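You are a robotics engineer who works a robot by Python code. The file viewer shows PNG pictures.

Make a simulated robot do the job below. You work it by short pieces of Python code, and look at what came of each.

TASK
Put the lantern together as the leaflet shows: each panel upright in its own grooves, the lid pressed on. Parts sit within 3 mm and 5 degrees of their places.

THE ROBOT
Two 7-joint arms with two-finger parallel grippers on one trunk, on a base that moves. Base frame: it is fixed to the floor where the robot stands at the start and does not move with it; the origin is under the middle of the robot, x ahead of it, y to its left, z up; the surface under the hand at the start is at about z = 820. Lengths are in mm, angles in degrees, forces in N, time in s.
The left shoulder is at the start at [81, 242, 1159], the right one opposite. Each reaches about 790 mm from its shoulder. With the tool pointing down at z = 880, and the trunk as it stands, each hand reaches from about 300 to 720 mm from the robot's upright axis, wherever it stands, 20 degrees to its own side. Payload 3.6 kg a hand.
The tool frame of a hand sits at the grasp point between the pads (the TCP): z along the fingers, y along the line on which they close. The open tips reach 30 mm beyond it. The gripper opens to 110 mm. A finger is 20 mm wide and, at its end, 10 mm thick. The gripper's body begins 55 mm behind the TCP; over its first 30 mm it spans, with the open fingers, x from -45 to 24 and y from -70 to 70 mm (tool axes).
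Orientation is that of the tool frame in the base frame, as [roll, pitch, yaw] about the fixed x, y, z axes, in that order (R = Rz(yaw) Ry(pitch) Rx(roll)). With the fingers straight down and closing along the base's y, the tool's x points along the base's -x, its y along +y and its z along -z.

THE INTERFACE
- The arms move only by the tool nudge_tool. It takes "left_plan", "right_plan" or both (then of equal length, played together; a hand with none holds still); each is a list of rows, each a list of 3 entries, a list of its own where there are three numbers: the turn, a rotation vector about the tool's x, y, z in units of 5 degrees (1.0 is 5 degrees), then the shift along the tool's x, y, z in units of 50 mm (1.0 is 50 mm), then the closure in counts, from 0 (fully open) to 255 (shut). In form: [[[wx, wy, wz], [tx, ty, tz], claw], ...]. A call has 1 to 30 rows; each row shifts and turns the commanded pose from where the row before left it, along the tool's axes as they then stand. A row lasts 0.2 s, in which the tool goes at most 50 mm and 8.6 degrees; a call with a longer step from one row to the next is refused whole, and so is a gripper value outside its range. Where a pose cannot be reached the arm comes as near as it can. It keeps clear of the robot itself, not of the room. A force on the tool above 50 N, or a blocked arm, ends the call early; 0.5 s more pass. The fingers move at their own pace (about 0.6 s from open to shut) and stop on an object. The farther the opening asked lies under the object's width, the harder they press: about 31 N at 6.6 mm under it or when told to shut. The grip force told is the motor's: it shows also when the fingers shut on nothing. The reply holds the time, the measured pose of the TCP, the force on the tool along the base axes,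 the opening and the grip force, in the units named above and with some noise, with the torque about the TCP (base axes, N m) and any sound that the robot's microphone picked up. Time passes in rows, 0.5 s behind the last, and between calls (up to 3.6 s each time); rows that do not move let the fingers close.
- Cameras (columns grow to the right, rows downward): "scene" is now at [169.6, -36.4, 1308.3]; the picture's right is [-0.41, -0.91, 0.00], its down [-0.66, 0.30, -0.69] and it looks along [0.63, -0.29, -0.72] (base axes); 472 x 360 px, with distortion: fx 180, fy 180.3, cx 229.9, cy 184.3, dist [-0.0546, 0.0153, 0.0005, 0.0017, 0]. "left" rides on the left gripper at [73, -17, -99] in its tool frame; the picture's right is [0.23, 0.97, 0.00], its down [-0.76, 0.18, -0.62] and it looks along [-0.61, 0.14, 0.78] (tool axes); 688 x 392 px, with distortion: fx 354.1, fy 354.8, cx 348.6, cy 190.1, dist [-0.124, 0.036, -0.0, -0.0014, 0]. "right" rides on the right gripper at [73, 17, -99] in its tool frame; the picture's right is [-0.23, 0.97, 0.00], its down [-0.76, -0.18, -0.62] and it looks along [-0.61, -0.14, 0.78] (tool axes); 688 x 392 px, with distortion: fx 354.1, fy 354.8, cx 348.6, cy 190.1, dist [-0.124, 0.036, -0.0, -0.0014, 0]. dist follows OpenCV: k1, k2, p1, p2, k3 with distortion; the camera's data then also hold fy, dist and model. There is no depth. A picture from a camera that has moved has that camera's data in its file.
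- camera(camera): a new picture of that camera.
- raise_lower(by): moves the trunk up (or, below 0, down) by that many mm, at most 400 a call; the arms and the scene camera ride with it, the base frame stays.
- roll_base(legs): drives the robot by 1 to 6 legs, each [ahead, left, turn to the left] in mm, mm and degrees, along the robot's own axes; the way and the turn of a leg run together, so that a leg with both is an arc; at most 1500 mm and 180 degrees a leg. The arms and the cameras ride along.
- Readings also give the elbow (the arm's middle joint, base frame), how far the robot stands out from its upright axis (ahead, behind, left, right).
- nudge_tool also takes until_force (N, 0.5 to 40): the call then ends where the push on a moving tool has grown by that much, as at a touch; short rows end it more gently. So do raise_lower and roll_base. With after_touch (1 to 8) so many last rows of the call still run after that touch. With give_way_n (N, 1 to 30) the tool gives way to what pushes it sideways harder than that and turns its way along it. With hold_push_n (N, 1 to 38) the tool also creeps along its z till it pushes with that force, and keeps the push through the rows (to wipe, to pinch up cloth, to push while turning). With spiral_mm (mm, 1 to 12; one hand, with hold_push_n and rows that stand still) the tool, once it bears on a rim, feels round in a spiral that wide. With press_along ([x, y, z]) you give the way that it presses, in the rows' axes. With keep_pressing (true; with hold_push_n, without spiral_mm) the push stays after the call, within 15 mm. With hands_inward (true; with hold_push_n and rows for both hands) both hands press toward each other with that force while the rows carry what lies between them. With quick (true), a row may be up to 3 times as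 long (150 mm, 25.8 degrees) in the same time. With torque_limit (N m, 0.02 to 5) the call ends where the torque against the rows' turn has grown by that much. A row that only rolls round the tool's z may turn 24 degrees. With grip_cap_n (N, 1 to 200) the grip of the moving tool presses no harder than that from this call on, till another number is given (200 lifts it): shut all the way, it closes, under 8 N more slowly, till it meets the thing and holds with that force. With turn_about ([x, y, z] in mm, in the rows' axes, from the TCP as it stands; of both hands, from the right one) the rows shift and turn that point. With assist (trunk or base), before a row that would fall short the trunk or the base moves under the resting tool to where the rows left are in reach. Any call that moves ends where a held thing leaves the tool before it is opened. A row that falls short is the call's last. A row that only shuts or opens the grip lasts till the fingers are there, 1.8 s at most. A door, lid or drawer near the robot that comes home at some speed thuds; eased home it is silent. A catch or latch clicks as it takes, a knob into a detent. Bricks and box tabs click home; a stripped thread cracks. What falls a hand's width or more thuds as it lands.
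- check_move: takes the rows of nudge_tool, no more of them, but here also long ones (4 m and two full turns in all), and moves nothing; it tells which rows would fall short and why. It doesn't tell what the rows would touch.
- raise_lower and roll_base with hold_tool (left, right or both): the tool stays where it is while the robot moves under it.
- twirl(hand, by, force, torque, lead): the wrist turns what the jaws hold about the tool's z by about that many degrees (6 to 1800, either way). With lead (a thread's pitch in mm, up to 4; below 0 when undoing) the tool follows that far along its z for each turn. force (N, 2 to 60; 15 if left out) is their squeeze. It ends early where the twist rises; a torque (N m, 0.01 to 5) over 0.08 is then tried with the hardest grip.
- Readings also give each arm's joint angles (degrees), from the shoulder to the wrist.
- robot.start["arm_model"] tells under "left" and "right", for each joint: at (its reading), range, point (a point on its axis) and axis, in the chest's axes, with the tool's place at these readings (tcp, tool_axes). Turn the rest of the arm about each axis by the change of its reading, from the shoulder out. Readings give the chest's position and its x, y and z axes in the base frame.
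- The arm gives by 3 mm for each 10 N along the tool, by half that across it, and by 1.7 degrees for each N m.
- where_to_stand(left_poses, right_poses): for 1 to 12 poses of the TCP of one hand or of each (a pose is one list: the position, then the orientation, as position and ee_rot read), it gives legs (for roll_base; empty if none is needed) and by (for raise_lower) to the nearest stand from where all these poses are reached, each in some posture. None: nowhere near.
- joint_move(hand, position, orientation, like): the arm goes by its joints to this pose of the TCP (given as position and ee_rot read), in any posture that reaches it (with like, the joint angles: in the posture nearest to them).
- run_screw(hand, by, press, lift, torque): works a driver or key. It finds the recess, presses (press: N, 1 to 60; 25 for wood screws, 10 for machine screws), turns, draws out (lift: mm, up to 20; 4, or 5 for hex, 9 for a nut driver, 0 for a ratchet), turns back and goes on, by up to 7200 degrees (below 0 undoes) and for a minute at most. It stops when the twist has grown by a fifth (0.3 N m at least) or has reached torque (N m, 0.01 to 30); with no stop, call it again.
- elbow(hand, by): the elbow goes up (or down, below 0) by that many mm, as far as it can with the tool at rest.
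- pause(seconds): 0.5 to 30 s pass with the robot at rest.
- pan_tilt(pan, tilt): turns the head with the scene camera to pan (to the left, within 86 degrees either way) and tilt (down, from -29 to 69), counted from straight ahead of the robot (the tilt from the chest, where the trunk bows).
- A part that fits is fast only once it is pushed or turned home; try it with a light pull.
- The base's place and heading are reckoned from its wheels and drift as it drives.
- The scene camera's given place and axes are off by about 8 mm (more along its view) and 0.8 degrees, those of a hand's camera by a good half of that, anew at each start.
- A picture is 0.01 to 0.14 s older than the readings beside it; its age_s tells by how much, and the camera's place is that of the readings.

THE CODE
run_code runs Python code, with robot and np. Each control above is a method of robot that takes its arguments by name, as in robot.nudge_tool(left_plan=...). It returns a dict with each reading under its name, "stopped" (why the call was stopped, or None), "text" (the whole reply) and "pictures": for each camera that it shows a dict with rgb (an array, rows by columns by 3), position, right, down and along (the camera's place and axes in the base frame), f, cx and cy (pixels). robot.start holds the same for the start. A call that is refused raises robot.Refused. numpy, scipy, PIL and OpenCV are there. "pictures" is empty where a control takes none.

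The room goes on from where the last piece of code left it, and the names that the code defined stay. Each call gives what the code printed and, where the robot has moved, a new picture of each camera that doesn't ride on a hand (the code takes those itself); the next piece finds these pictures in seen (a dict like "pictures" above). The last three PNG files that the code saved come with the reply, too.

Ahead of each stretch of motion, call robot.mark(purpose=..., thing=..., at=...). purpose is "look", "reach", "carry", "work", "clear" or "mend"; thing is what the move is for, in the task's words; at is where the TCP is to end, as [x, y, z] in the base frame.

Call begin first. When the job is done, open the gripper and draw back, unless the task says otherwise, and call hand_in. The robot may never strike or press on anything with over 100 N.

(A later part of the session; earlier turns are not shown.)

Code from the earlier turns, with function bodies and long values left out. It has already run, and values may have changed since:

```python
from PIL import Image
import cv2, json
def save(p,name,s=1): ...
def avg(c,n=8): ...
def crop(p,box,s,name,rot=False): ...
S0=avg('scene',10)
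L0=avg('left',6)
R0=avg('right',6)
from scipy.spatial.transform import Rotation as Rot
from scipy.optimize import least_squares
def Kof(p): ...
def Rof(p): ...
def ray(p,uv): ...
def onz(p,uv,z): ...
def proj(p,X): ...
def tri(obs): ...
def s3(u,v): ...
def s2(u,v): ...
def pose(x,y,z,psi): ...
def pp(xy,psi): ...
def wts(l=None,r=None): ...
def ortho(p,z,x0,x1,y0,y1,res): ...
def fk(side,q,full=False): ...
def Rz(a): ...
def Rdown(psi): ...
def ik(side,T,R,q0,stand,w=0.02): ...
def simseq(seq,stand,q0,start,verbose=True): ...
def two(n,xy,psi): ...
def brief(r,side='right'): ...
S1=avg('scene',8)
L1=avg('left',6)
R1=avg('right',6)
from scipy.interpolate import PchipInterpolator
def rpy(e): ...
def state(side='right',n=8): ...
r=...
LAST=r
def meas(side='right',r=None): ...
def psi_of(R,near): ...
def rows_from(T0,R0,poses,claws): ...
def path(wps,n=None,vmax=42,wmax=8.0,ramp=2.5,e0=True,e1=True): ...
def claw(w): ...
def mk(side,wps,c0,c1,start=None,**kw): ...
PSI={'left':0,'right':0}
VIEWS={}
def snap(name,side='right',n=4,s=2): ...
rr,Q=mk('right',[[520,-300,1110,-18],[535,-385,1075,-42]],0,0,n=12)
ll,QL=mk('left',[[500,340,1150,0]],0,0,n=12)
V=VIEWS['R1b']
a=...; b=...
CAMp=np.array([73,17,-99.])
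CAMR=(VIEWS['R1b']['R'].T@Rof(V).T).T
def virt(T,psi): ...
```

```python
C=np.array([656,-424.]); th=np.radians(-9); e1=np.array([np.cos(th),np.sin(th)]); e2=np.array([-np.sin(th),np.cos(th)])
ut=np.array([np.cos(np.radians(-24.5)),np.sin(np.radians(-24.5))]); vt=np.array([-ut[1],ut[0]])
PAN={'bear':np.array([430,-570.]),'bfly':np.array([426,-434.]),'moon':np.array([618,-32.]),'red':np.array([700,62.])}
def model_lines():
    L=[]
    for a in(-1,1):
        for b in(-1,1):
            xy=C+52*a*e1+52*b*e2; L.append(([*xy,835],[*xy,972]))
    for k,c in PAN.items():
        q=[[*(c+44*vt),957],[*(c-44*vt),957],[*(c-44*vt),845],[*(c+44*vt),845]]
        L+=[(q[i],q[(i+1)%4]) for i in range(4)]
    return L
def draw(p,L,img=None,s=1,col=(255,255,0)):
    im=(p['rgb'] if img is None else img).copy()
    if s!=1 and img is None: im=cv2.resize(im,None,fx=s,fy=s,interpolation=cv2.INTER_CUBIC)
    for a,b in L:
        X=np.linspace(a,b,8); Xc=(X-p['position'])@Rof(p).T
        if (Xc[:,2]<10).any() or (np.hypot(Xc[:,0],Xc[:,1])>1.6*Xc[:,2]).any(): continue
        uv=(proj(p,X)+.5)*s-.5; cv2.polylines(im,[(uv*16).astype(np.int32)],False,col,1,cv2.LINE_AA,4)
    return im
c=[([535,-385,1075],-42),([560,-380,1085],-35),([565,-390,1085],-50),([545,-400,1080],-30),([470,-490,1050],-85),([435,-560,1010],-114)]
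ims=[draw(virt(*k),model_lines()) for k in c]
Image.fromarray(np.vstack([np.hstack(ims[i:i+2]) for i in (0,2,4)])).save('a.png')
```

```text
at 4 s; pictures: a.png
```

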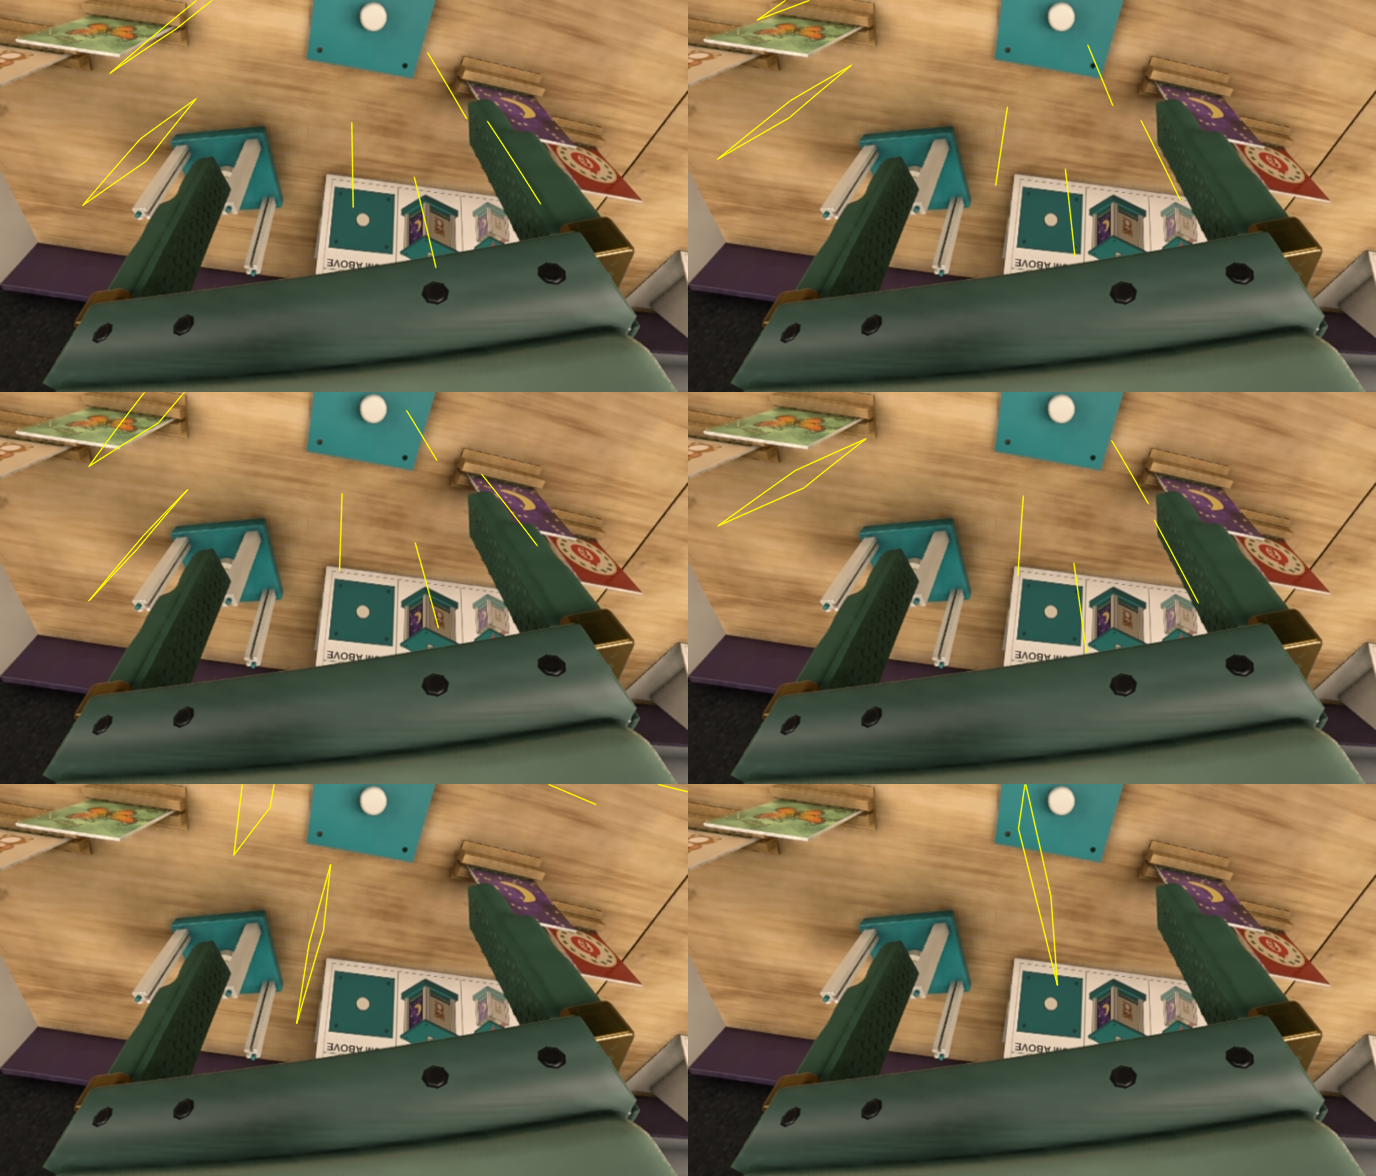

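```python
def go(side,rows,Q=None,**kw):
    global LAST
    LAST=robot.nudge_tool(**{side+'_plan':rows},**kw)
    if Q is not None: PSI[side]=Q[-1][3]
    brief(LAST,side); 
    for l in LAST['text'].split('\n'):
        if not any(l.startswith(k) for k in ('time','left_','right_','trunk t','robot x','stands','chest','head')): print('  >>',l)
    return LAST
rr,Q=mk('right',[[535,-290,1112,-14],[555,-372,1085,-30]],0,0,n=10)
ll,QL=mk('left',[[500,340,1150,0]],0,0,n=10)
print(robot.check_move(left_plan=ll,right_plan=rr)['text'])
robot.mark(purpose='reach',thing='bear panel',at=[555,-372,1085])
go('right',rr,Q,left_plan=ll); brief(LAST,'left')
p=snap('R2'); print(p['position'],p['R'].T@(p['position']-p['T']))
```

```text
every row is in reach
t 6.3 stopped None | pos [553.2, -372.0, 1084.2] rot [179.9, -0.2, 150.3] F [-0.7, -0.2, 0.4] T [-0.04, -0.03, -0.01] w 109.9 g 0.1 
   q [116.9, 80.4, -86.5, 111.5, -131.6, 137.5, -169.7] chest [213.7, 49.7, 1161.5] [148.0, 49.9, -0.2]
  >> left joints allow a turn about the tool's z of: [260.0, -80.0]
  >> right joints allow a turn about the tool's z of: [360.0, 0.0]
t 6.3 stopped None | pos [501.3, 339.3, 1151.2] rot [-179.9, 0.0, 179.9] F [-0.2, 0.3, -0.9] T [0.02, -0.01, -0.02] w 110.2 g 0.1 
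   q [166.5, 63.3, -127.7, 125.5, 164.2, -116.9, 93.4] chest [213.7, 49.7, 1161.5] [148.0, 49.9, -0.2]
[ 499.1 -321.4 1182.5] [ 72.41  17.32 -98.02]
at 6 s; pictures: scene, R2.png
```

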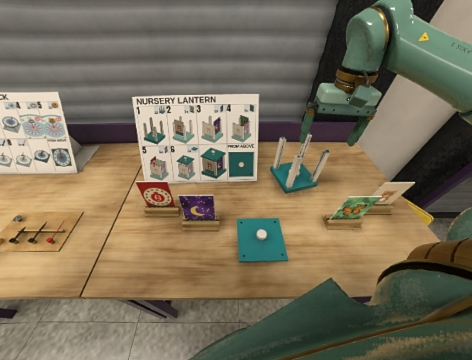

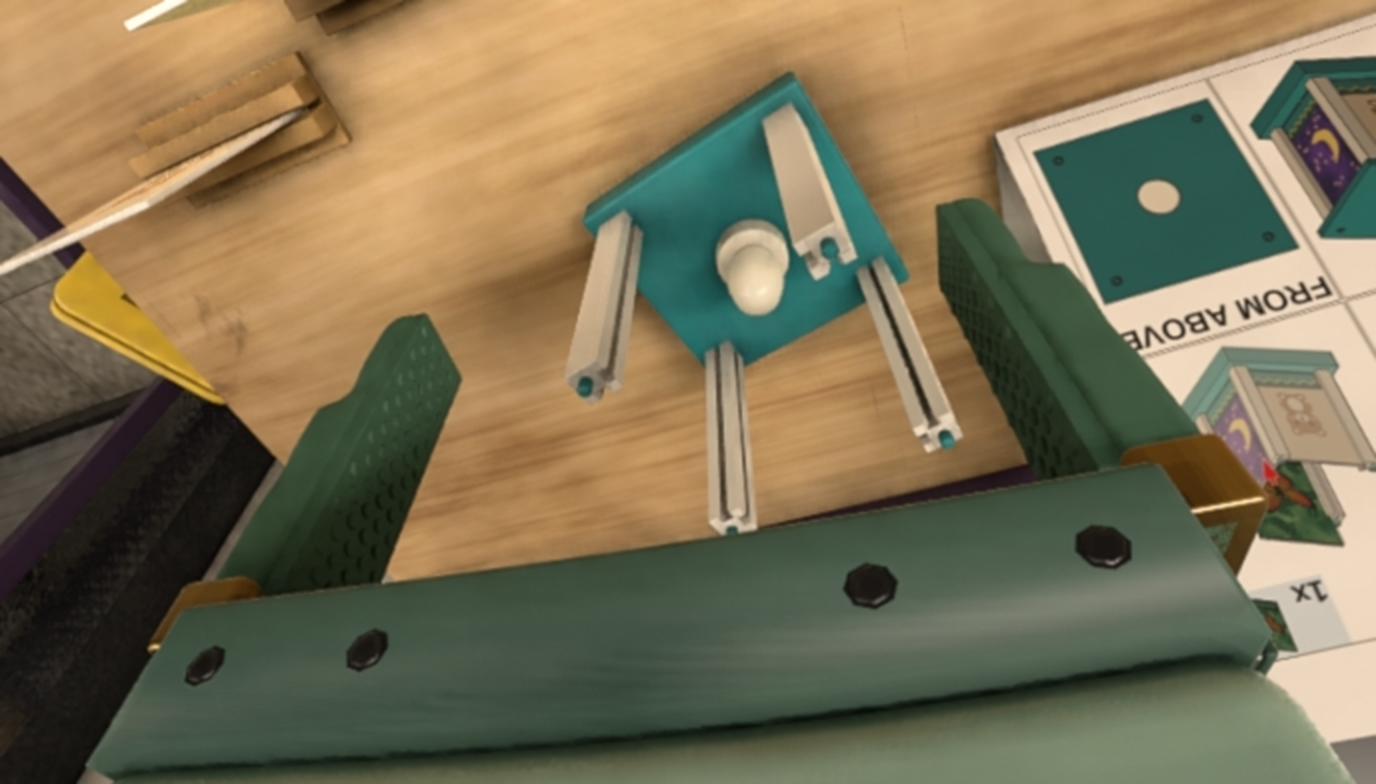

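```python
az=np.arcsin(0.2277); tl=np.arcsin(0.6229)
CAMR=np.array([[-np.sin(az),np.cos(az),0],[-np.cos(tl)*np.cos(az),-np.cos(tl)*np.sin(az),-np.sin(tl)],[-np.sin(tl)*np.cos(az),-np.sin(tl)*np.sin(az),np.cos(tl)]])
CAMp=np.array([73.03,17.08,-99.])
def tool_of(p):
    U,_,Vt=np.linalg.svd(Rof(p).T@CAMR); R=U@Vt
    return np.array(p['position'])-R@CAMp,R
for p in [R0,R1,VIEWS['R1b'],VIEWS['R2']]:
    T,R=tool_of(p); print(T,Rot.from_matrix(R).as_euler('xyz',degrees=True))
crop(VIEWS['R2'],(270,25,500,275),5,'a.png'); crop(VIEWS['R2'],(0,0,200,150),6,'b.png')
V2=VIEWS['R2'];V1=VIEWS['R1b']
for a,b in [((456,416),(829,249)),((275,429),(585,386)),((505,545),(946,439))]: print(tri([(V1,s2(*a)),(V2,s2(*b))]))
print(onz(V2,s2(147,205),957),onz(V2,s2(0,270),957),onz(V2,s2(128,25),957),onz(V1,s2(33,78),957))
```

```text
[ 327.48 -249.84 1150.71] [179.92   0.03 180.  ]
[ 479.43 -201.18 1148.08] [179.94  -0.08 179.76]
[ 478.53 -201.45 1149.34] [179.93  -0.03 179.85]
[ 553.9  -372.3  1083.34] [179.94  -0.11 150.22]
(array([ 612.09, -364.49,  971.33]), [1.4, 1.4])
(array([ 591.5 , -461.26,  980.41]), [1.8, 1.8])
(array([ 716.28, -380.77,  971.89]), [1.7, 1.7])
[ 435.55 -533.36  957.  ] [ 402.14 -606.22  957.  ] [ 406.75 -476.45  957.  ] [ 407.44 -472.79  957.  ]
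at 6 s; pictures: a.png, b.png
```

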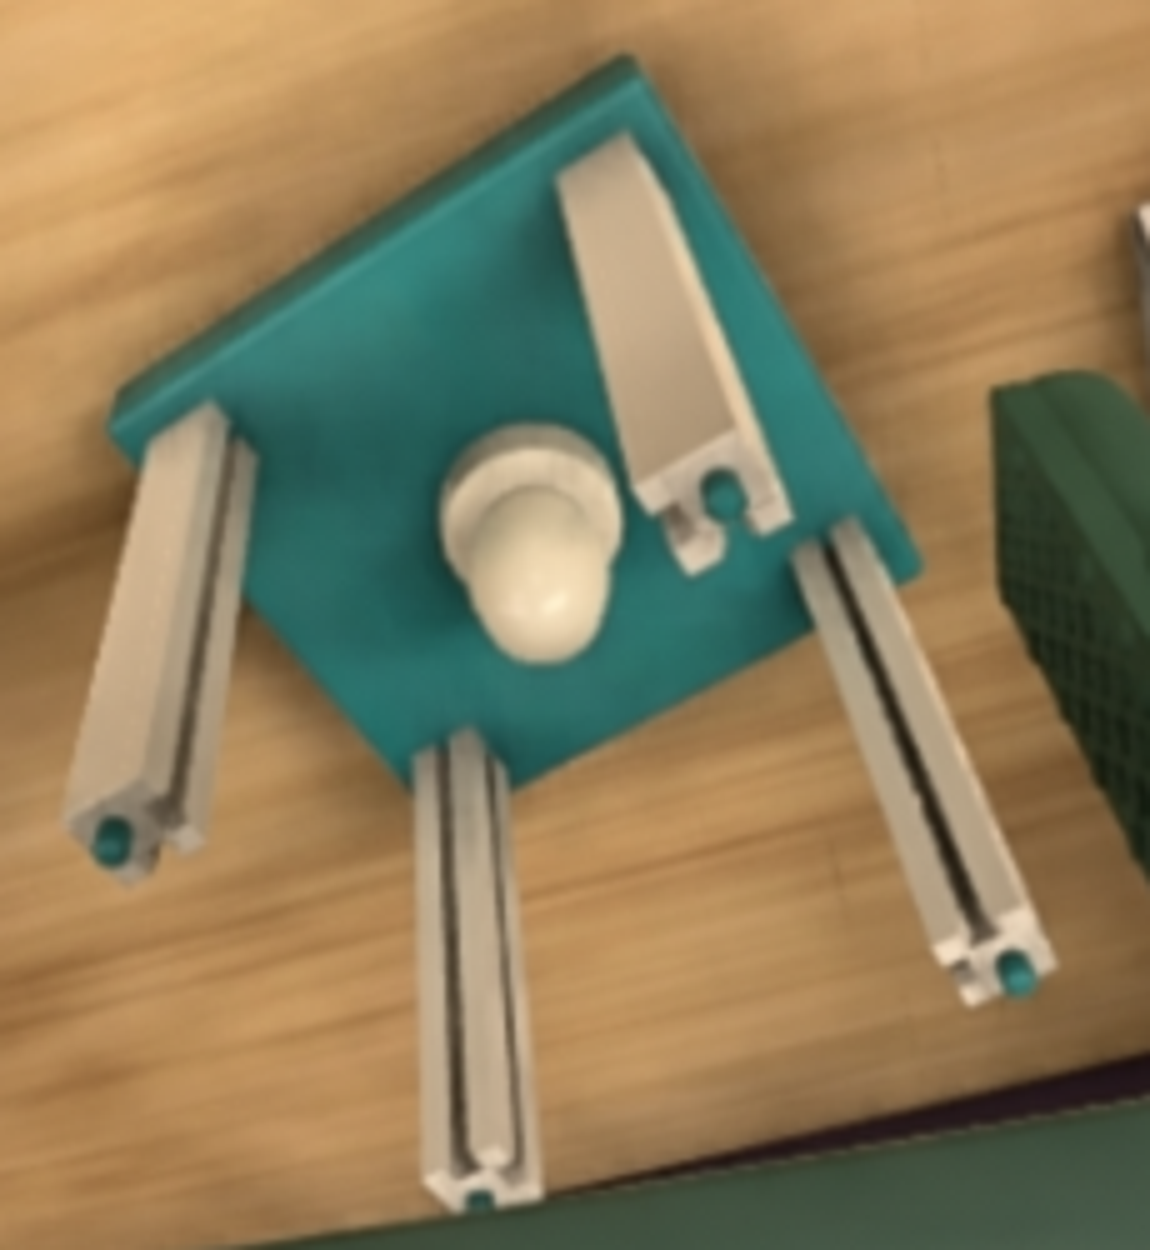

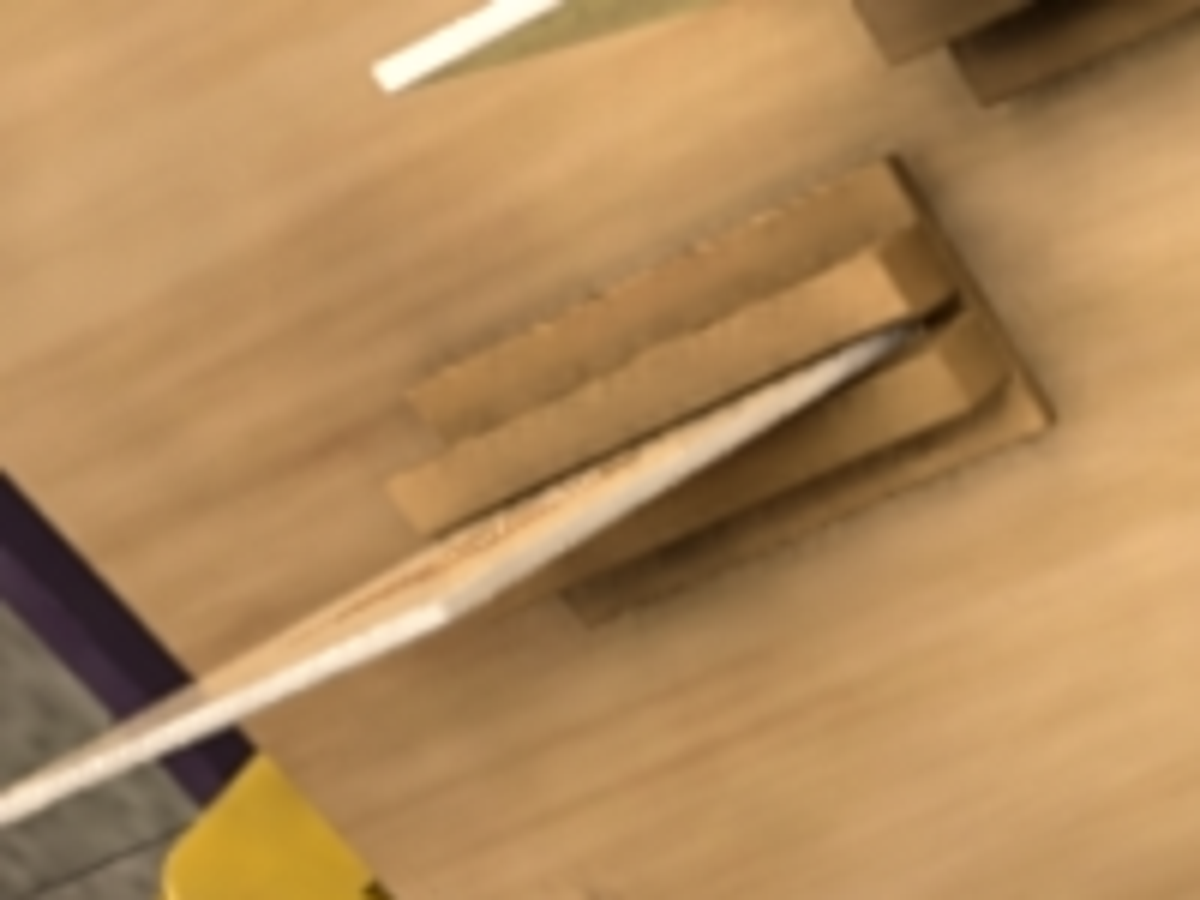

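```python
def here(side='right'):
    return tool_of(robot.camera(camera=side)['pictures'][side])
CMD=(np.array([555,-372,1085.]),Rdown(-30))
rr,Q=mk('right',[[490,-480,1062,-75],[424,-558,1020,-114.5]],0,claw(50),start=here())
print(len(rr),robot.check_move(right_plan=rr)['text'])
robot.mark(purpose='reach',thing='bear panel',at=[424,-558,1020])
go('right',rr,Q)
def rep(p):
    T,R=tool_of(p); print('cam-derived',T,Rot.from_matrix(R).as_euler('xyz',degrees=True),'psi %.2f'%psi_of(R,PSI['right']))
p=snap('R3'); rep(p)
```

```text
13 every row is in reach
t 9.3 stopped None | pos [422.7, -557.4, 1022.7] rot [179.9, -0.1, 65.4] F [-0.9, -0.1, 1.2] T [-0.06, -0.04, 0.0] w 50.0 g 0.1 
   q [114.1, 110.9, -88.8, 104.3, -140.3, 132.8, -121.3] chest [213.6, 49.6, 1161.6] [148.0, 49.9, -0.2]
  >> right joints allow a turn about the tool's z of: [310.0, -60.0]
cam-derived [ 424.92 -557.48 1021.4 ] [179.81  -0.12  65.56] psi -114.44
at 9 s; pictures: scene, R3.png
```

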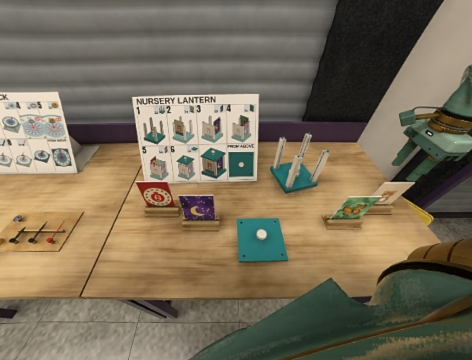

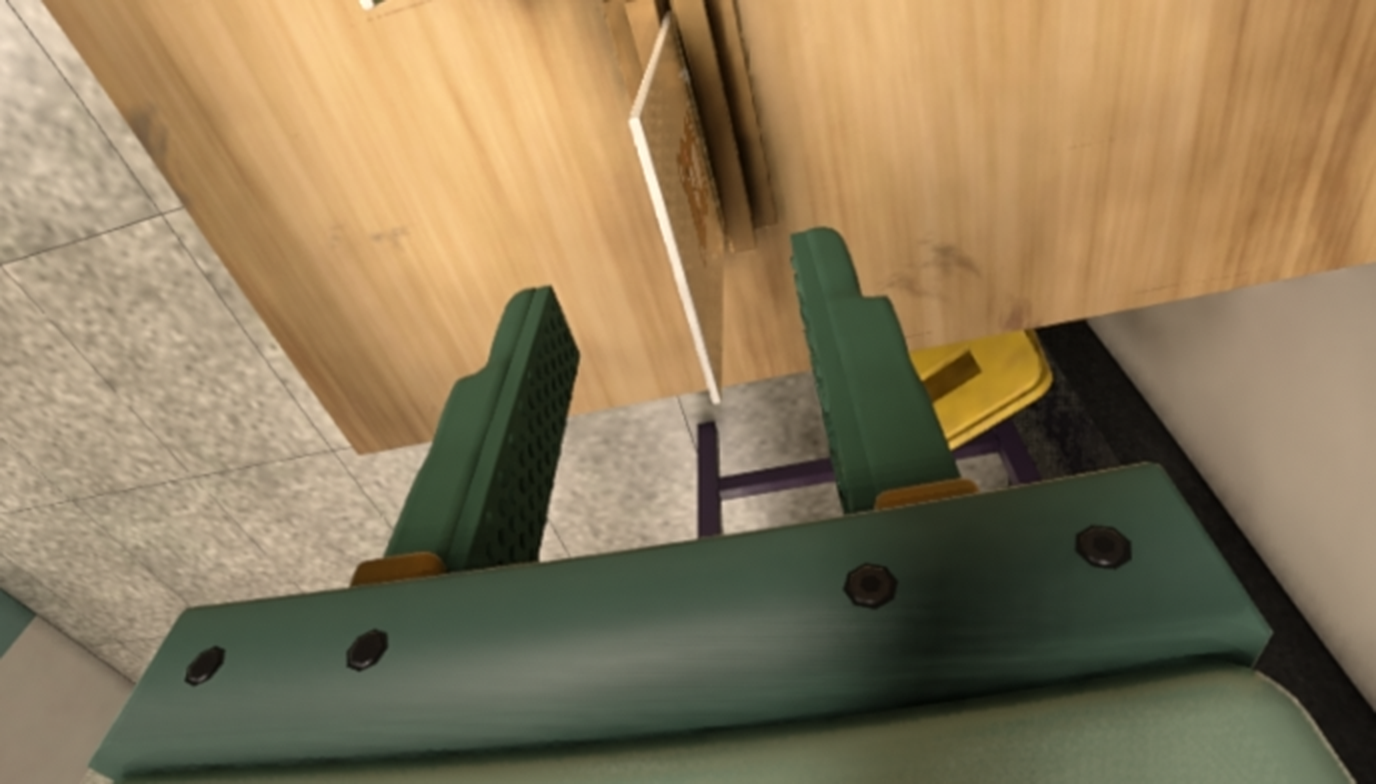

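```python
V3=VIEWS['R3']
def zoom(p,box,s,L=None,pts=None,grid=10,gamma=1):
    x0,y0,x1,y1=box
    M=np.array([[s,0,-(x0)*s],[0,s,-(y0)*s]],float)   # pixel centre (u,v) -> ((u-x0)*s,(v-y0)*s)
    im=cv2.warpAffine(p['rgb'],M,(int((x1-x0)*s),int((y1-y0)*s)),flags=cv2.INTER_CUBIC)
    if gamma!=1: im=(255*(im/255.)**gamma).astype(np.uint8)
    if L:
        for a,b in L:
            X=np.linspace(a,b,8); Xc=(X-p['position'])@Rof(p).T
            if (Xc[:,2]<10).any() or (np.hypot(Xc[:,0],Xc[:,1])>1.6*Xc[:,2]).any(): continue
            uv=(proj(p,X)-[x0,y0])*s; cv2.polylines(im,[(uv*16).astype(np.int32)],False,(255,0,255),1,cv2.LINE_AA,4)
    if pts is not None:
        for uv in (proj(p,pts)-[x0,y0])*s: cv2.circle(im,tuple(int(v) for v in uv*16),40,(255,0,0),-1,cv2.LINE_AA,4)
    if grid:
        for u in range(int(np.ceil(x0/grid))*grid,x1,grid):
            cv2.line(im,(int((u-x0)*s),0),(int((u-x0)*s),6),(255,255,0),1); cv2.putText(im,str(u),(int((u-x0)*s)-12,18),0,0.38,(255,255,0),1)
        for v in range(int(np.ceil(y0/grid))*grid,y1,grid):
            cv2.line(im,(0,int((v-y0)*s)),(6,int((v-y0)*s)),(255,255,0),1); cv2.putText(im,str(v),(8,int((v-y0)*s)+4),0,0.38,(255,255,0),1)
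    return im
def sv(im,n): Image.fromarray(im).save(n)
def finger_lines(p,w):
    T,R=tool_of(p) if 'Tt' not in p else (p['Tt'],p['Rt']); L=[]
    for s in(-1,1):
        q=[[10,s*w/2,-40],[10,s*w/2,30],[-10,s*w/2,30],[-10,s*w/2,-40]]
        L+=[(T+R@np.array(q[i]),T+R@np.array(q[i+1])) for i in range(3)]
    return L
sv(zoom(V3,(200,0,500,300),4,finger_lines(V3,50),grid=20,gamma=.7),'a.png')
sv(zoom(V2,(150,80,560,310),3.3,finger_lines(V2,110),grid=20,gamma=.7),'b.png')
box=(250,800,-850,-100)
o=[ortho(v,820,*box,1.0) for v in (V1,V2,V3)]
sv(np.vstack([np.hstack(o[:2]),np.hstack([o[2],ortho(R0,820,*box,1.0)])]),'c.png')
```

```text
at 9 s; pictures: a.png, b.png, c.png
```

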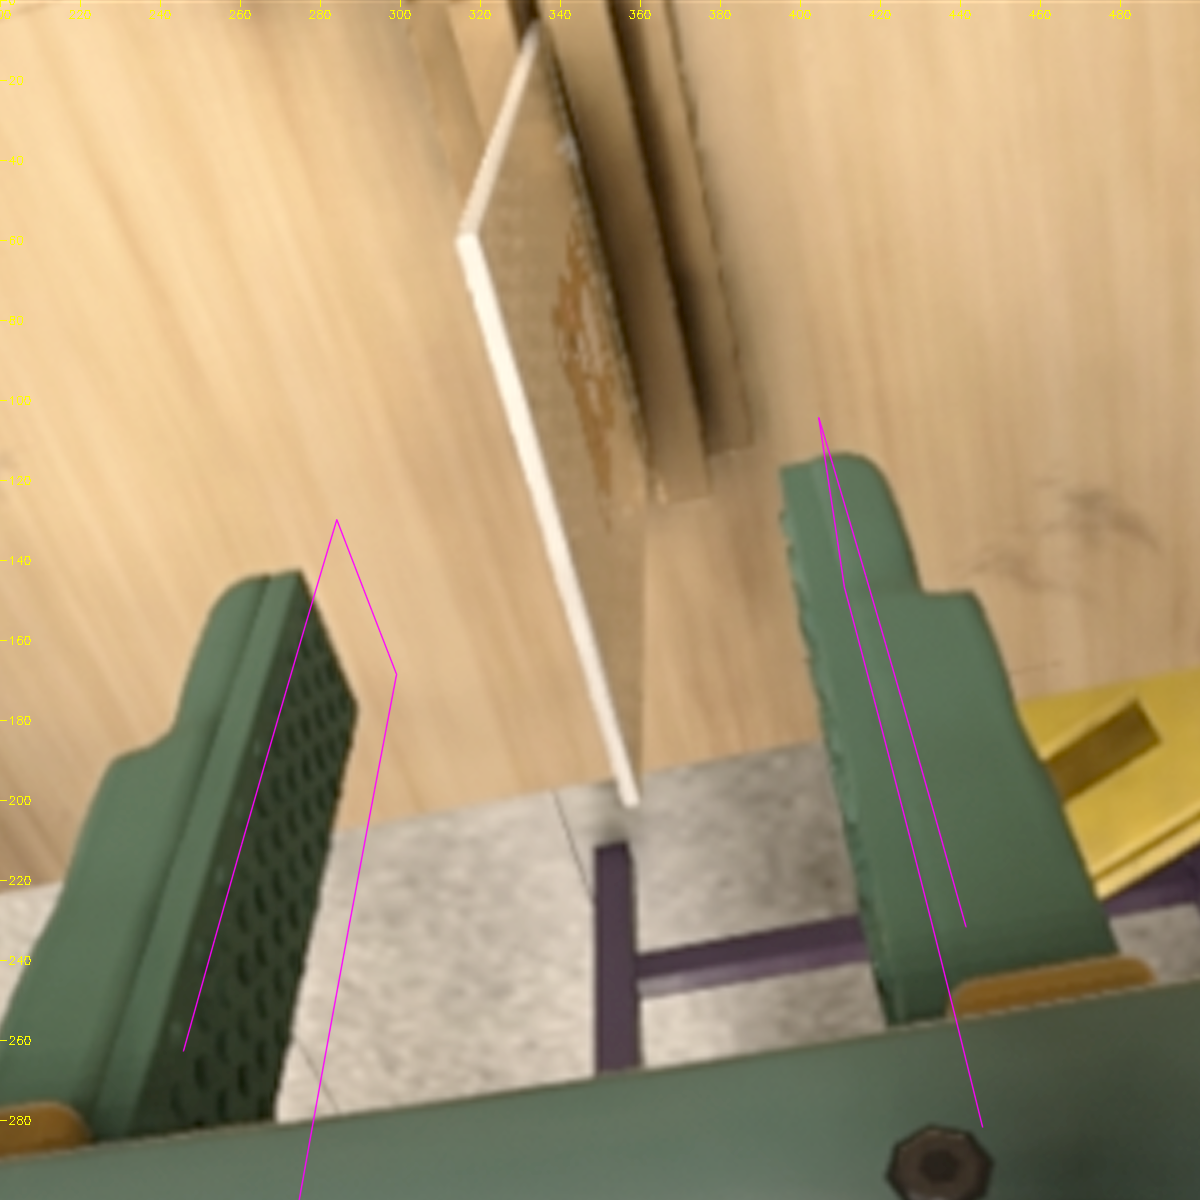

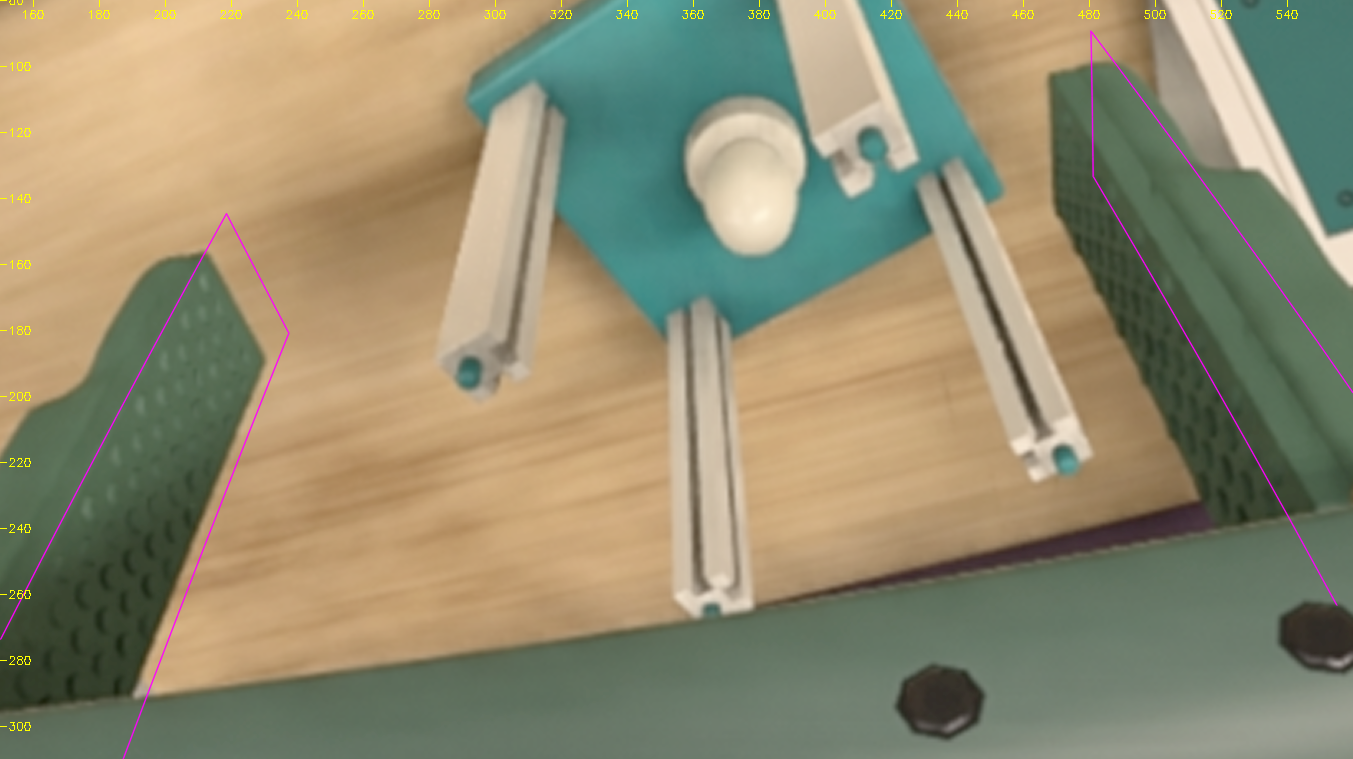

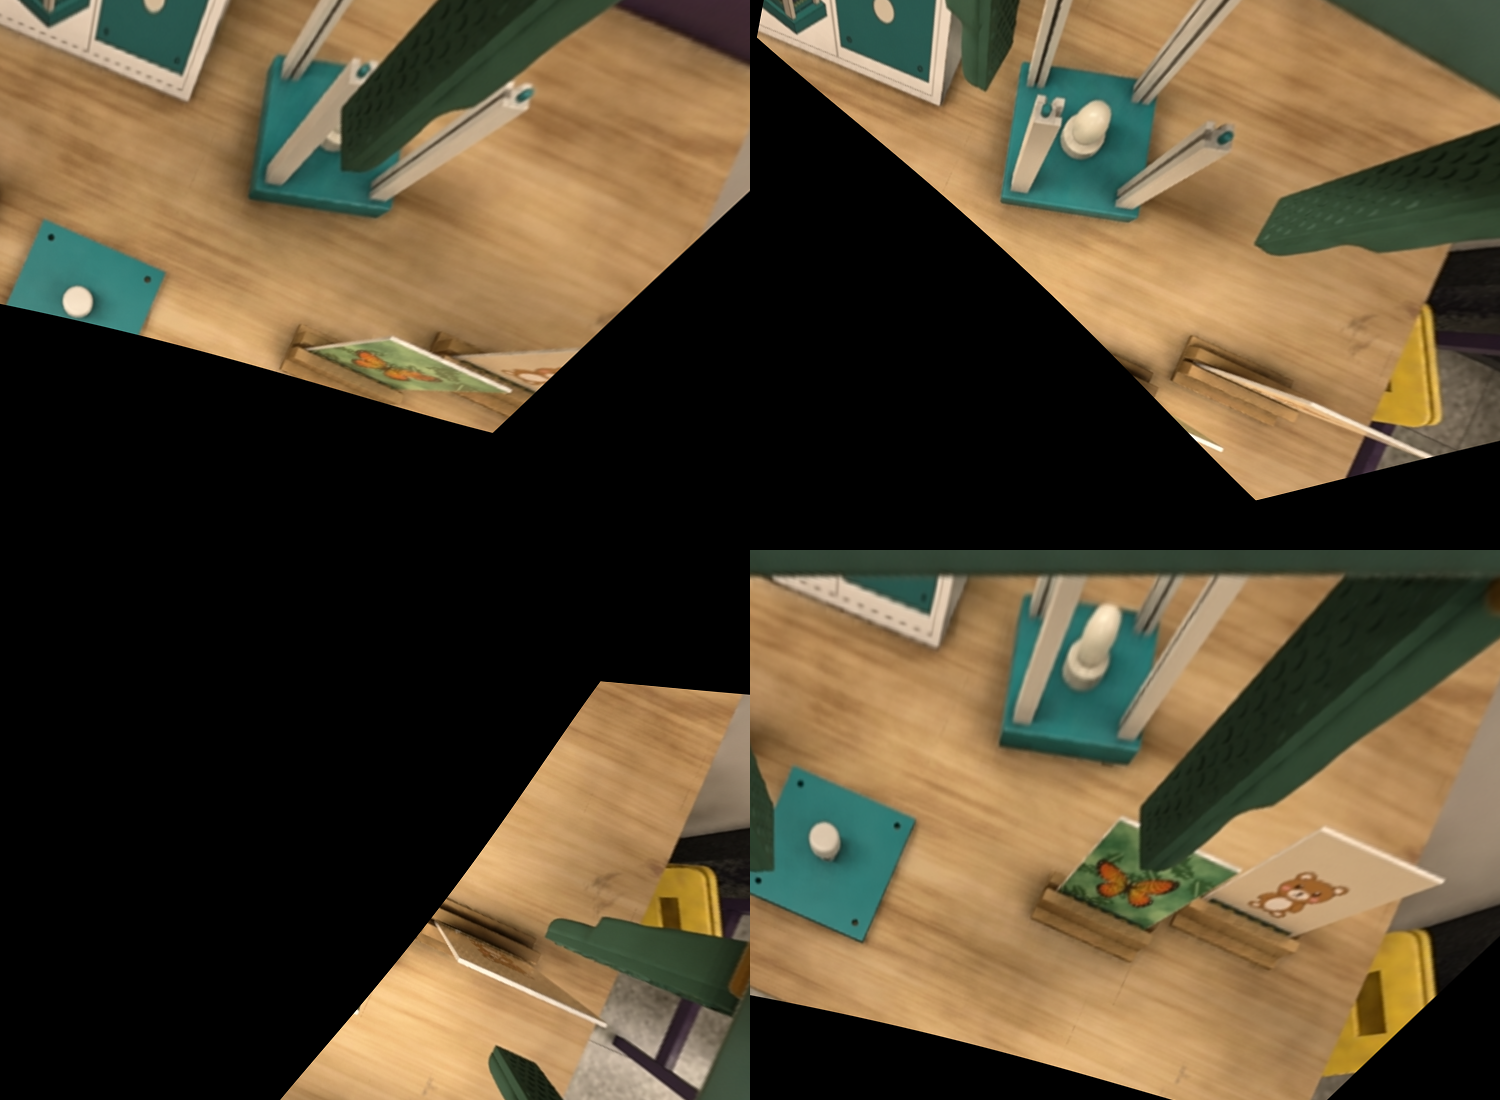

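```python
from scipy.ndimage import gaussian_filter, minimum_filter, binary_erosion
VIEWS['R0']=R0
for k,p in VIEWS.items(): p['Tn'],p['Rn']=tool_of(p)
CAL={'m':np.zeros(6),'d':{},'zt':820.}
def cview(k,m=None,d=None):
    p=dict(VIEWS[k]); m=CAL['m'] if m is None else m; d=CAL['d'].get(k,np.zeros(6)) if d is None else d
    if 'Tn' not in p: VIEWS[k]['Tn'],VIEWS[k]['Rn']=p['Tn'],p['Rn']=tool_of(p)
    T=p['Tn']+d[:3]; R=Rot.from_rotvec(d[3:],degrees=True).as_matrix()@p['Rn']
    Rc=R@Rot.from_rotvec(m[3:],degrees=True).as_matrix()@CAMR.T
    p['position']=T+R@(CAMp+m[:3]); p['right'],p['down'],p['along']=Rc.T; p['Tt']=T;p['Rt']=R; return p
def pj(p,X):
    Xc=(np.atleast_2d(X)-p['position'])@Rof(p).T; x=Xc[:,0]/Xc[:,2]; y=Xc[:,1]/Xc[:,2]; r2=x*x+y*y; k1,k2,p1,p2,_=p['dist']
    f=1+k1*r2+k2*r2*r2
    return np.stack([p['f']*(x*f+2*p1*x*y+p2*(r2+2*x*x))+p['cx'],p['fy']*(y*f+p1*(r2+2*y*y)+2*p2*x*y)+p['cy']],1)
def undist(p,uv): return cv2.undistortPointsIter(np.array(uv,float).reshape(-1,1,2),Kof(p),np.array(p['dist'],float),None,None,(3,100,1e-9))[:,0]
BOX=(200,950,-850,250)
def woodmap(k):
    p=cview(k); o=ortho(p,CAL['zt'],*BOX,1.0); hsv=cv2.cvtColor(cv2.GaussianBlur(o,(0,0),1),cv2.COLOR_RGB2HSV)
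    m=(hsv[...,0]>10)&(hsv[...,0]<20)&(hsv[...,1]>70)&(hsv[...,1]<165)&(hsv[...,2]>95)
    ex=np.zeros(m.shape,np.uint8)
    for c in PAN.values():
        pts=[[*(c+a*28*ut+b*60*vt),z] for a in(-1,1) for b in(-1,1) for z in(820,850)]+[[*(c+a*8*ut+b*50*vt),962] for a in(-1,1) for b in(-1,1)]
        pts=np.array(pts); o3=p['position']; q=o3+(pts-o3)*((820-o3[2])/(pts[:,2:]-o3[2]))
        cv2.fillConvexPoly(ex,cv2.convexHull(np.stack([BOX[3]-q[:,1],BOX[1]-q[:,0]],1).astype(np.int32)),1)
    m=binary_erosion(m&(ex==0),iterations=4)
    g=np.log(o.astype(float).mean(2)+5); w=m.astype(float)
    hp=gaussian_filter(g*w,1.0)/(gaussian_filter(w,1.0)+1e-6)-gaussian_filter(g*w,6)/(gaussian_filter(w,6)+1e-6)
    return p,(hp*w).astype(np.float32),m
def match(k1,k2,rad=14,h=20,step=16,thr=0.7):
    p1,a,ma=woodmap(k1);p2,b,mb=woodmap(k2); ok=minimum_filter(ma,2*h+1)&minimum_filter(mb,2*h+1); out=[]
    for i in range(h+rad,a.shape[0]-h-rad,step):
        for j in range(h+rad,a.shape[1]-h-rad,step):
            if not ok[i,j]: continue
            c=cv2.matchTemplate(b[i-h-rad:i+h+rad+1,j-h-rad:j+h+rad+1],a[i-h:i+h+1,j-h:j+h+1],cv2.TM_CCOEFF_NORMED)
            y,x=np.unravel_index(c.argmax(),c.shape)
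            if c[y,x]<thr or min(y,x)<1 or max(y,x)>2*rad-1: continue
            g=np.array([c[y+1,x]-c[y-1,x],c[y,x+1]-c[y,x-1]])/2; hxy=(c[y+1,x+1]+c[y-1,x-1]-c[y+1,x-1]-c[y-1,x+1])/4
            H=-np.array([[c[y+1,x]+c[y-1,x]-2*c[y,x],hxy],[hxy,c[y,x+1]+c[y,x-1]-2*c[y,x]]])
            ev,U=np.linalg.eigh(H)
            if ev[0]<=1e-3: continue
            d=np.array([y-rad,x-rad])+np.linalg.solve(H,g)
            X1=np.array([BOX[1]-i,BOX[3]-j,CAL['zt']]); X2=X1-np.r_[d,0]
            Wm=(U*np.sqrt(ev/(1.02-c[y,x])))@U.T*1.5
            out.append((undist(p1,pj(p1,X1))[0],undist(p2,pj(p2,X2))[0],Wm,d,c[y,x],X1))
    return out
FING=[(50,(1,-1),(275.25,142.5)),(50,(-1,-1),(289.5,177.25)),(50,(1,1),(395,117)),(110,(1,-1),(213.3,157)),(110,(-1,-1),(230.6,189.1)),(110,(1,1),(467.9,102.4)),(110,(-1,1),(469.4,143.9))]
MATCH={}
for pr in [('R1b','R2'),('R2','R3'),('R1b','R3'),('R0','R1b'),('R0','R2'),('R0','R3')]:
    MATCH[pr]=match(*pr); M=MATCH[pr]
    print(pr,len(M),np.median([m[3] for m in M],0) if M else None,np.std([m[3] for m in M],0) if M else None)
sv(np.hstack([np.clip(128+woodmap(k)[1]*2000,0,255).astype(np.uint8)[100:,400:] for k in('R2','R3')]),'a.png')
```

```text
('R1b', 'R2') 97 [3.73 2.3 ] [0.48 0.65]
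('R2', 'R3') 27 [ 8.27 -5.63] [0.19 0.41]
('R1b', 'R3') 44 [12.28 -3.81] [0.34 0.56]
('R0', 'R1b') 199 [ 1.01 -0.3 ] [0.42 0.89]
('R0', 'R2') 12 [4.91 2.3 ] [0.79 0.86]
('R0', 'R3') 28 [11.91 -3.  ] [0.28 0.96]
at 9 s; pictures: a.png
```

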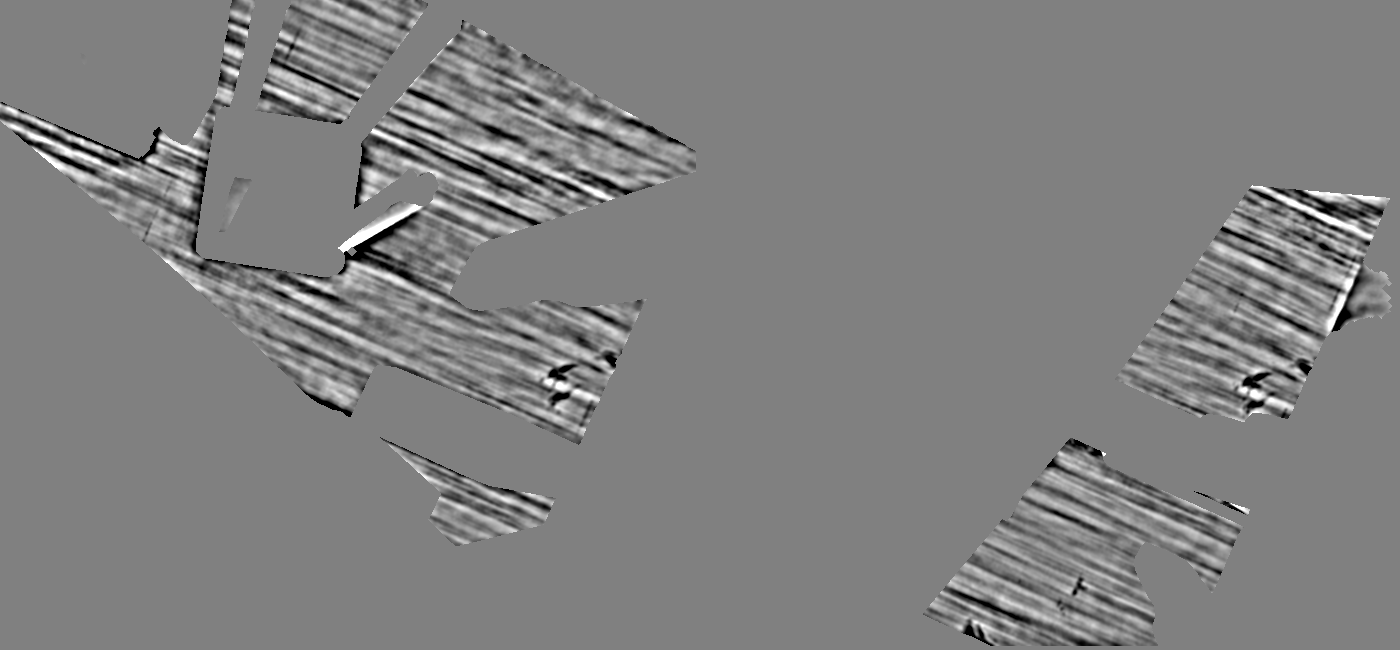

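```python
def plane_pts(p,xn,z):
    d=np.c_[xn,np.ones(len(xn))]@Rof(p); return p['position']+d*((z-p['position'][2])/d[:,2:])
PTS={'pinFL':{'R1b':s2(456,416),'R2':s2(829,249)},'pinFR':{'R1b':s2(275,429),'R2':s2(585,386)},'pinBL':{'R1b':s2(505,545),'R2':s2(946,439)},
 'bearL':{'R0':s2(254,398),'R2':(73.3,101),'R3':(316.5,58.7)},'bearR':{'R0':s2(102,376),'R3':(358,201)},
 'bflyR':{'R0':s2(311,339),'R1b':s2(33,78),'R2':(63,13)}}
SIGP,SIGR=0.4,0.05
def calibrate(use_pts=True,verbose=True):
    keys=sorted({k for pr in MATCH for k in pr if MATCH[pr]}); 
    D={pr:(np.array([m[0] for m in M]),np.array([m[1] for m in M]),np.array([m[2] for m in M])) for pr,M in MATCH.items() if M}
    def res(x,parts=False):
        m=x[:6]; zt=x[6]; a=x[7]; tz=x[8]; ds={k:x[9+6*i:15+6*i] for i,k in enumerate(keys)}; cv={k:cview(k,m,ds[k]) for k in keys}; out={}
        for (k1,k2),(u1,u2,W) in D.items():
            e=(plane_pts(cv[k1],u1,zt)-plane_pts(cv[k2],u2,zt))[:,:2]; out[(k1,k2)]=np.einsum('nij,nj->ni',W,e).ravel()
        p=cv[keys[0]]; out['fing']=np.concatenate([(pj(p,p['Tt']+p['Rt']@np.array([s[0]*a,s[1]*w/2,tz]))[0]-uv)/0.6 for w,s,uv in FING])
        out['prior']=np.r_[m[:3]/4,m[3:]/0.5,(zt-820)/5,(a-9.5)/1,(tz-30)/1]
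        out['views']=np.concatenate([ds[k]/(np.array([5,5,.7,.1,.1,.5]) if k=='R0' else np.r_[[SIGP]*3,[SIGR]*3]) for k in keys])
        return out if parts else np.concatenate(list(out.values()))
    x0=np.r_[CAL['m'],CAL['zt'],9.5,30,np.concatenate([CAL['d'].get(k,np.zeros(6)) for k in keys])]
    s=least_squares(res,x0,loss='soft_l1',f_scale=2); x=s.x
    CAL.update(m=x[:6],zt=x[6],a=x[7],tz=x[8],d={k:x[9+6*i:15+6*i] for i,k in enumerate(keys)})
    cov=np.linalg.inv(s.jac.T@s.jac)
    if verbose:
        print('mount',x[:9],'\n  sd ',np.sqrt(np.diag(cov))[:9]); 
        for k in keys: print('  ',k,CAL['d'][k])
        print({k:round(float(np.sqrt(np.mean(v**2))),2) for k,v in res(x,True).items()})
calibrate()
for pr in MATCH: MATCH[pr]=match(*pr,rad=5)
calibrate()
for n,o in PTS.items(): print(n,tri([(cview(k),uv) for k,uv in o.items()]))
```

```text
mount [  3.83   4.89  -0.03  -0.14   0.13   0.07 816.66   9.46  29.88] 
  sd  [0.3  0.23 1.   0.04 0.08 0.12 1.32 0.13 0.96]
   R0 [-0.68  0.42 -0.66 -0.02  0.06 -0.07]
   R1b [ 0.09 -0.36  0.24  0.    0.01 -0.01]
   R2 [-0.12  0.5   0.26  0.   -0.02  0.05]
   R3 [ 0.03 -0.1  -0.28 -0.    0.   -0.05]
{('R1b', 'R2'): 0.33, ('R2', 'R3'): 0.18, ('R1b', 'R3'): 0.15, ('R0', 'R1b'): 0.21, ('R0', 'R2'): 0.22, ('R0', 'R3'): 0.24, 'fing': 1.17, 'prior': 0.58, 'views': 0.55}
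mount [  3.83   4.93  -0.02  -0.13   0.12   0.09 816.59   9.46  29.88] 
  sd  [0.29 0.23 1.   0.04 0.08 0.11 1.32 0.13 0.96]
   R0 [-0.72  0.47 -0.73 -0.02  0.05 -0.07]
   R1b [ 0.07 -0.38  0.24  0.01  0.01 -0.  ]
   R2 [-0.09  0.55  0.29  0.   -0.02  0.04]
   R3 [ 0.03 -0.11 -0.29 -0.01  0.01 -0.05]
{('R1b', 'R2'): 0.38, ('R2', 'R3'): 0.15, ('R1b', 'R3'): 0.16, ('R0', 'R1b'): 0.18, ('R0', 'R2'): 0.17, ('R0', 'R3'): 0.21, 'fing': 1.17, 'prior': 0.59, 'views': 0.57}
pinFL (array([ 607.93, -357.62,  973.11]), [0.7, 0.7])
pinFR (array([ 590.1, -457.6,  977. ]), [0.3, 0.3])
pinBL (array([ 707.22, -372.11,  977.22]), [0.1, 0.1])
bearL (array([ 432.42, -530.01,  951.44]), [0.2, 0.2, 0.2])
bearR (array([ 395.87, -611.6 ,  952.58]), [0.5, 0.5])
bflyR (array([ 403.35, -472.12,  952.56]), [0.5, 0.9, 0.6])
at 9 s; pictures: none, as the robot has not moved
```

```python
def dirv(a): return np.array([np.cos(np.radians(a)),np.sin(np.radians(a))])
cb=np.array([414.15,-570.8]); g=cb+5*dirv(65.9)
v=cview('R3'); st=(v['Tt'],v['Rt'])
rr,Q=mk('right',[[g[0]+1,g[1]+2,985,-114.1],[*g,965,-114.1],[*g,942,-114.1]],claw(50),claw(22),start=st,vmax=22,ramp=1.5)
print(Q)
rr+= [[[0,0,0],[0,0,0],255]]
print(robot.check_move(right_plan=rr)['text'])
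robot.mark(purpose='reach',thing='bear panel',at=[float(g[0]),float(g[1]),942])
go('right',rr,Q)
p=snap('G1'); rep(p)
```

```text
[[ 423.26 -558.84 1015.73 -114.4 ]
 [ 419.15 -562.11  999.25 -114.17]
 [ 416.98 -564.6   982.27 -114.1 ]
 [ 416.19 -566.24  965.08 -114.1 ]
 [ 416.19 -566.24  947.77 -114.1 ]
 [ 416.19 -566.24  942.   -114.1 ]]
every row is in reach
t 11.7 stopped None | pos [418.1, -566.2, 943.7] rot [179.1, 0.0, 65.9] F [4.3, -2.3, -0.2] T [-0.16, -0.46, -0.03] w 2.2 g 31.0 
   q [120.4, 114.9, -106.1, 104.2, -135.9, 114.8, -113.8] chest [214.1, 49.2, 1163.1] [148.0, 49.9, -0.2]
  >> right joints allow a turn about the tool's z of: [300.0, -60.0]
cam-derived [ 417.13 -567.05  943.39] [179.09   0.04  65.83] psi -114.17
at 12 s; pictures: scene, G1.png
```

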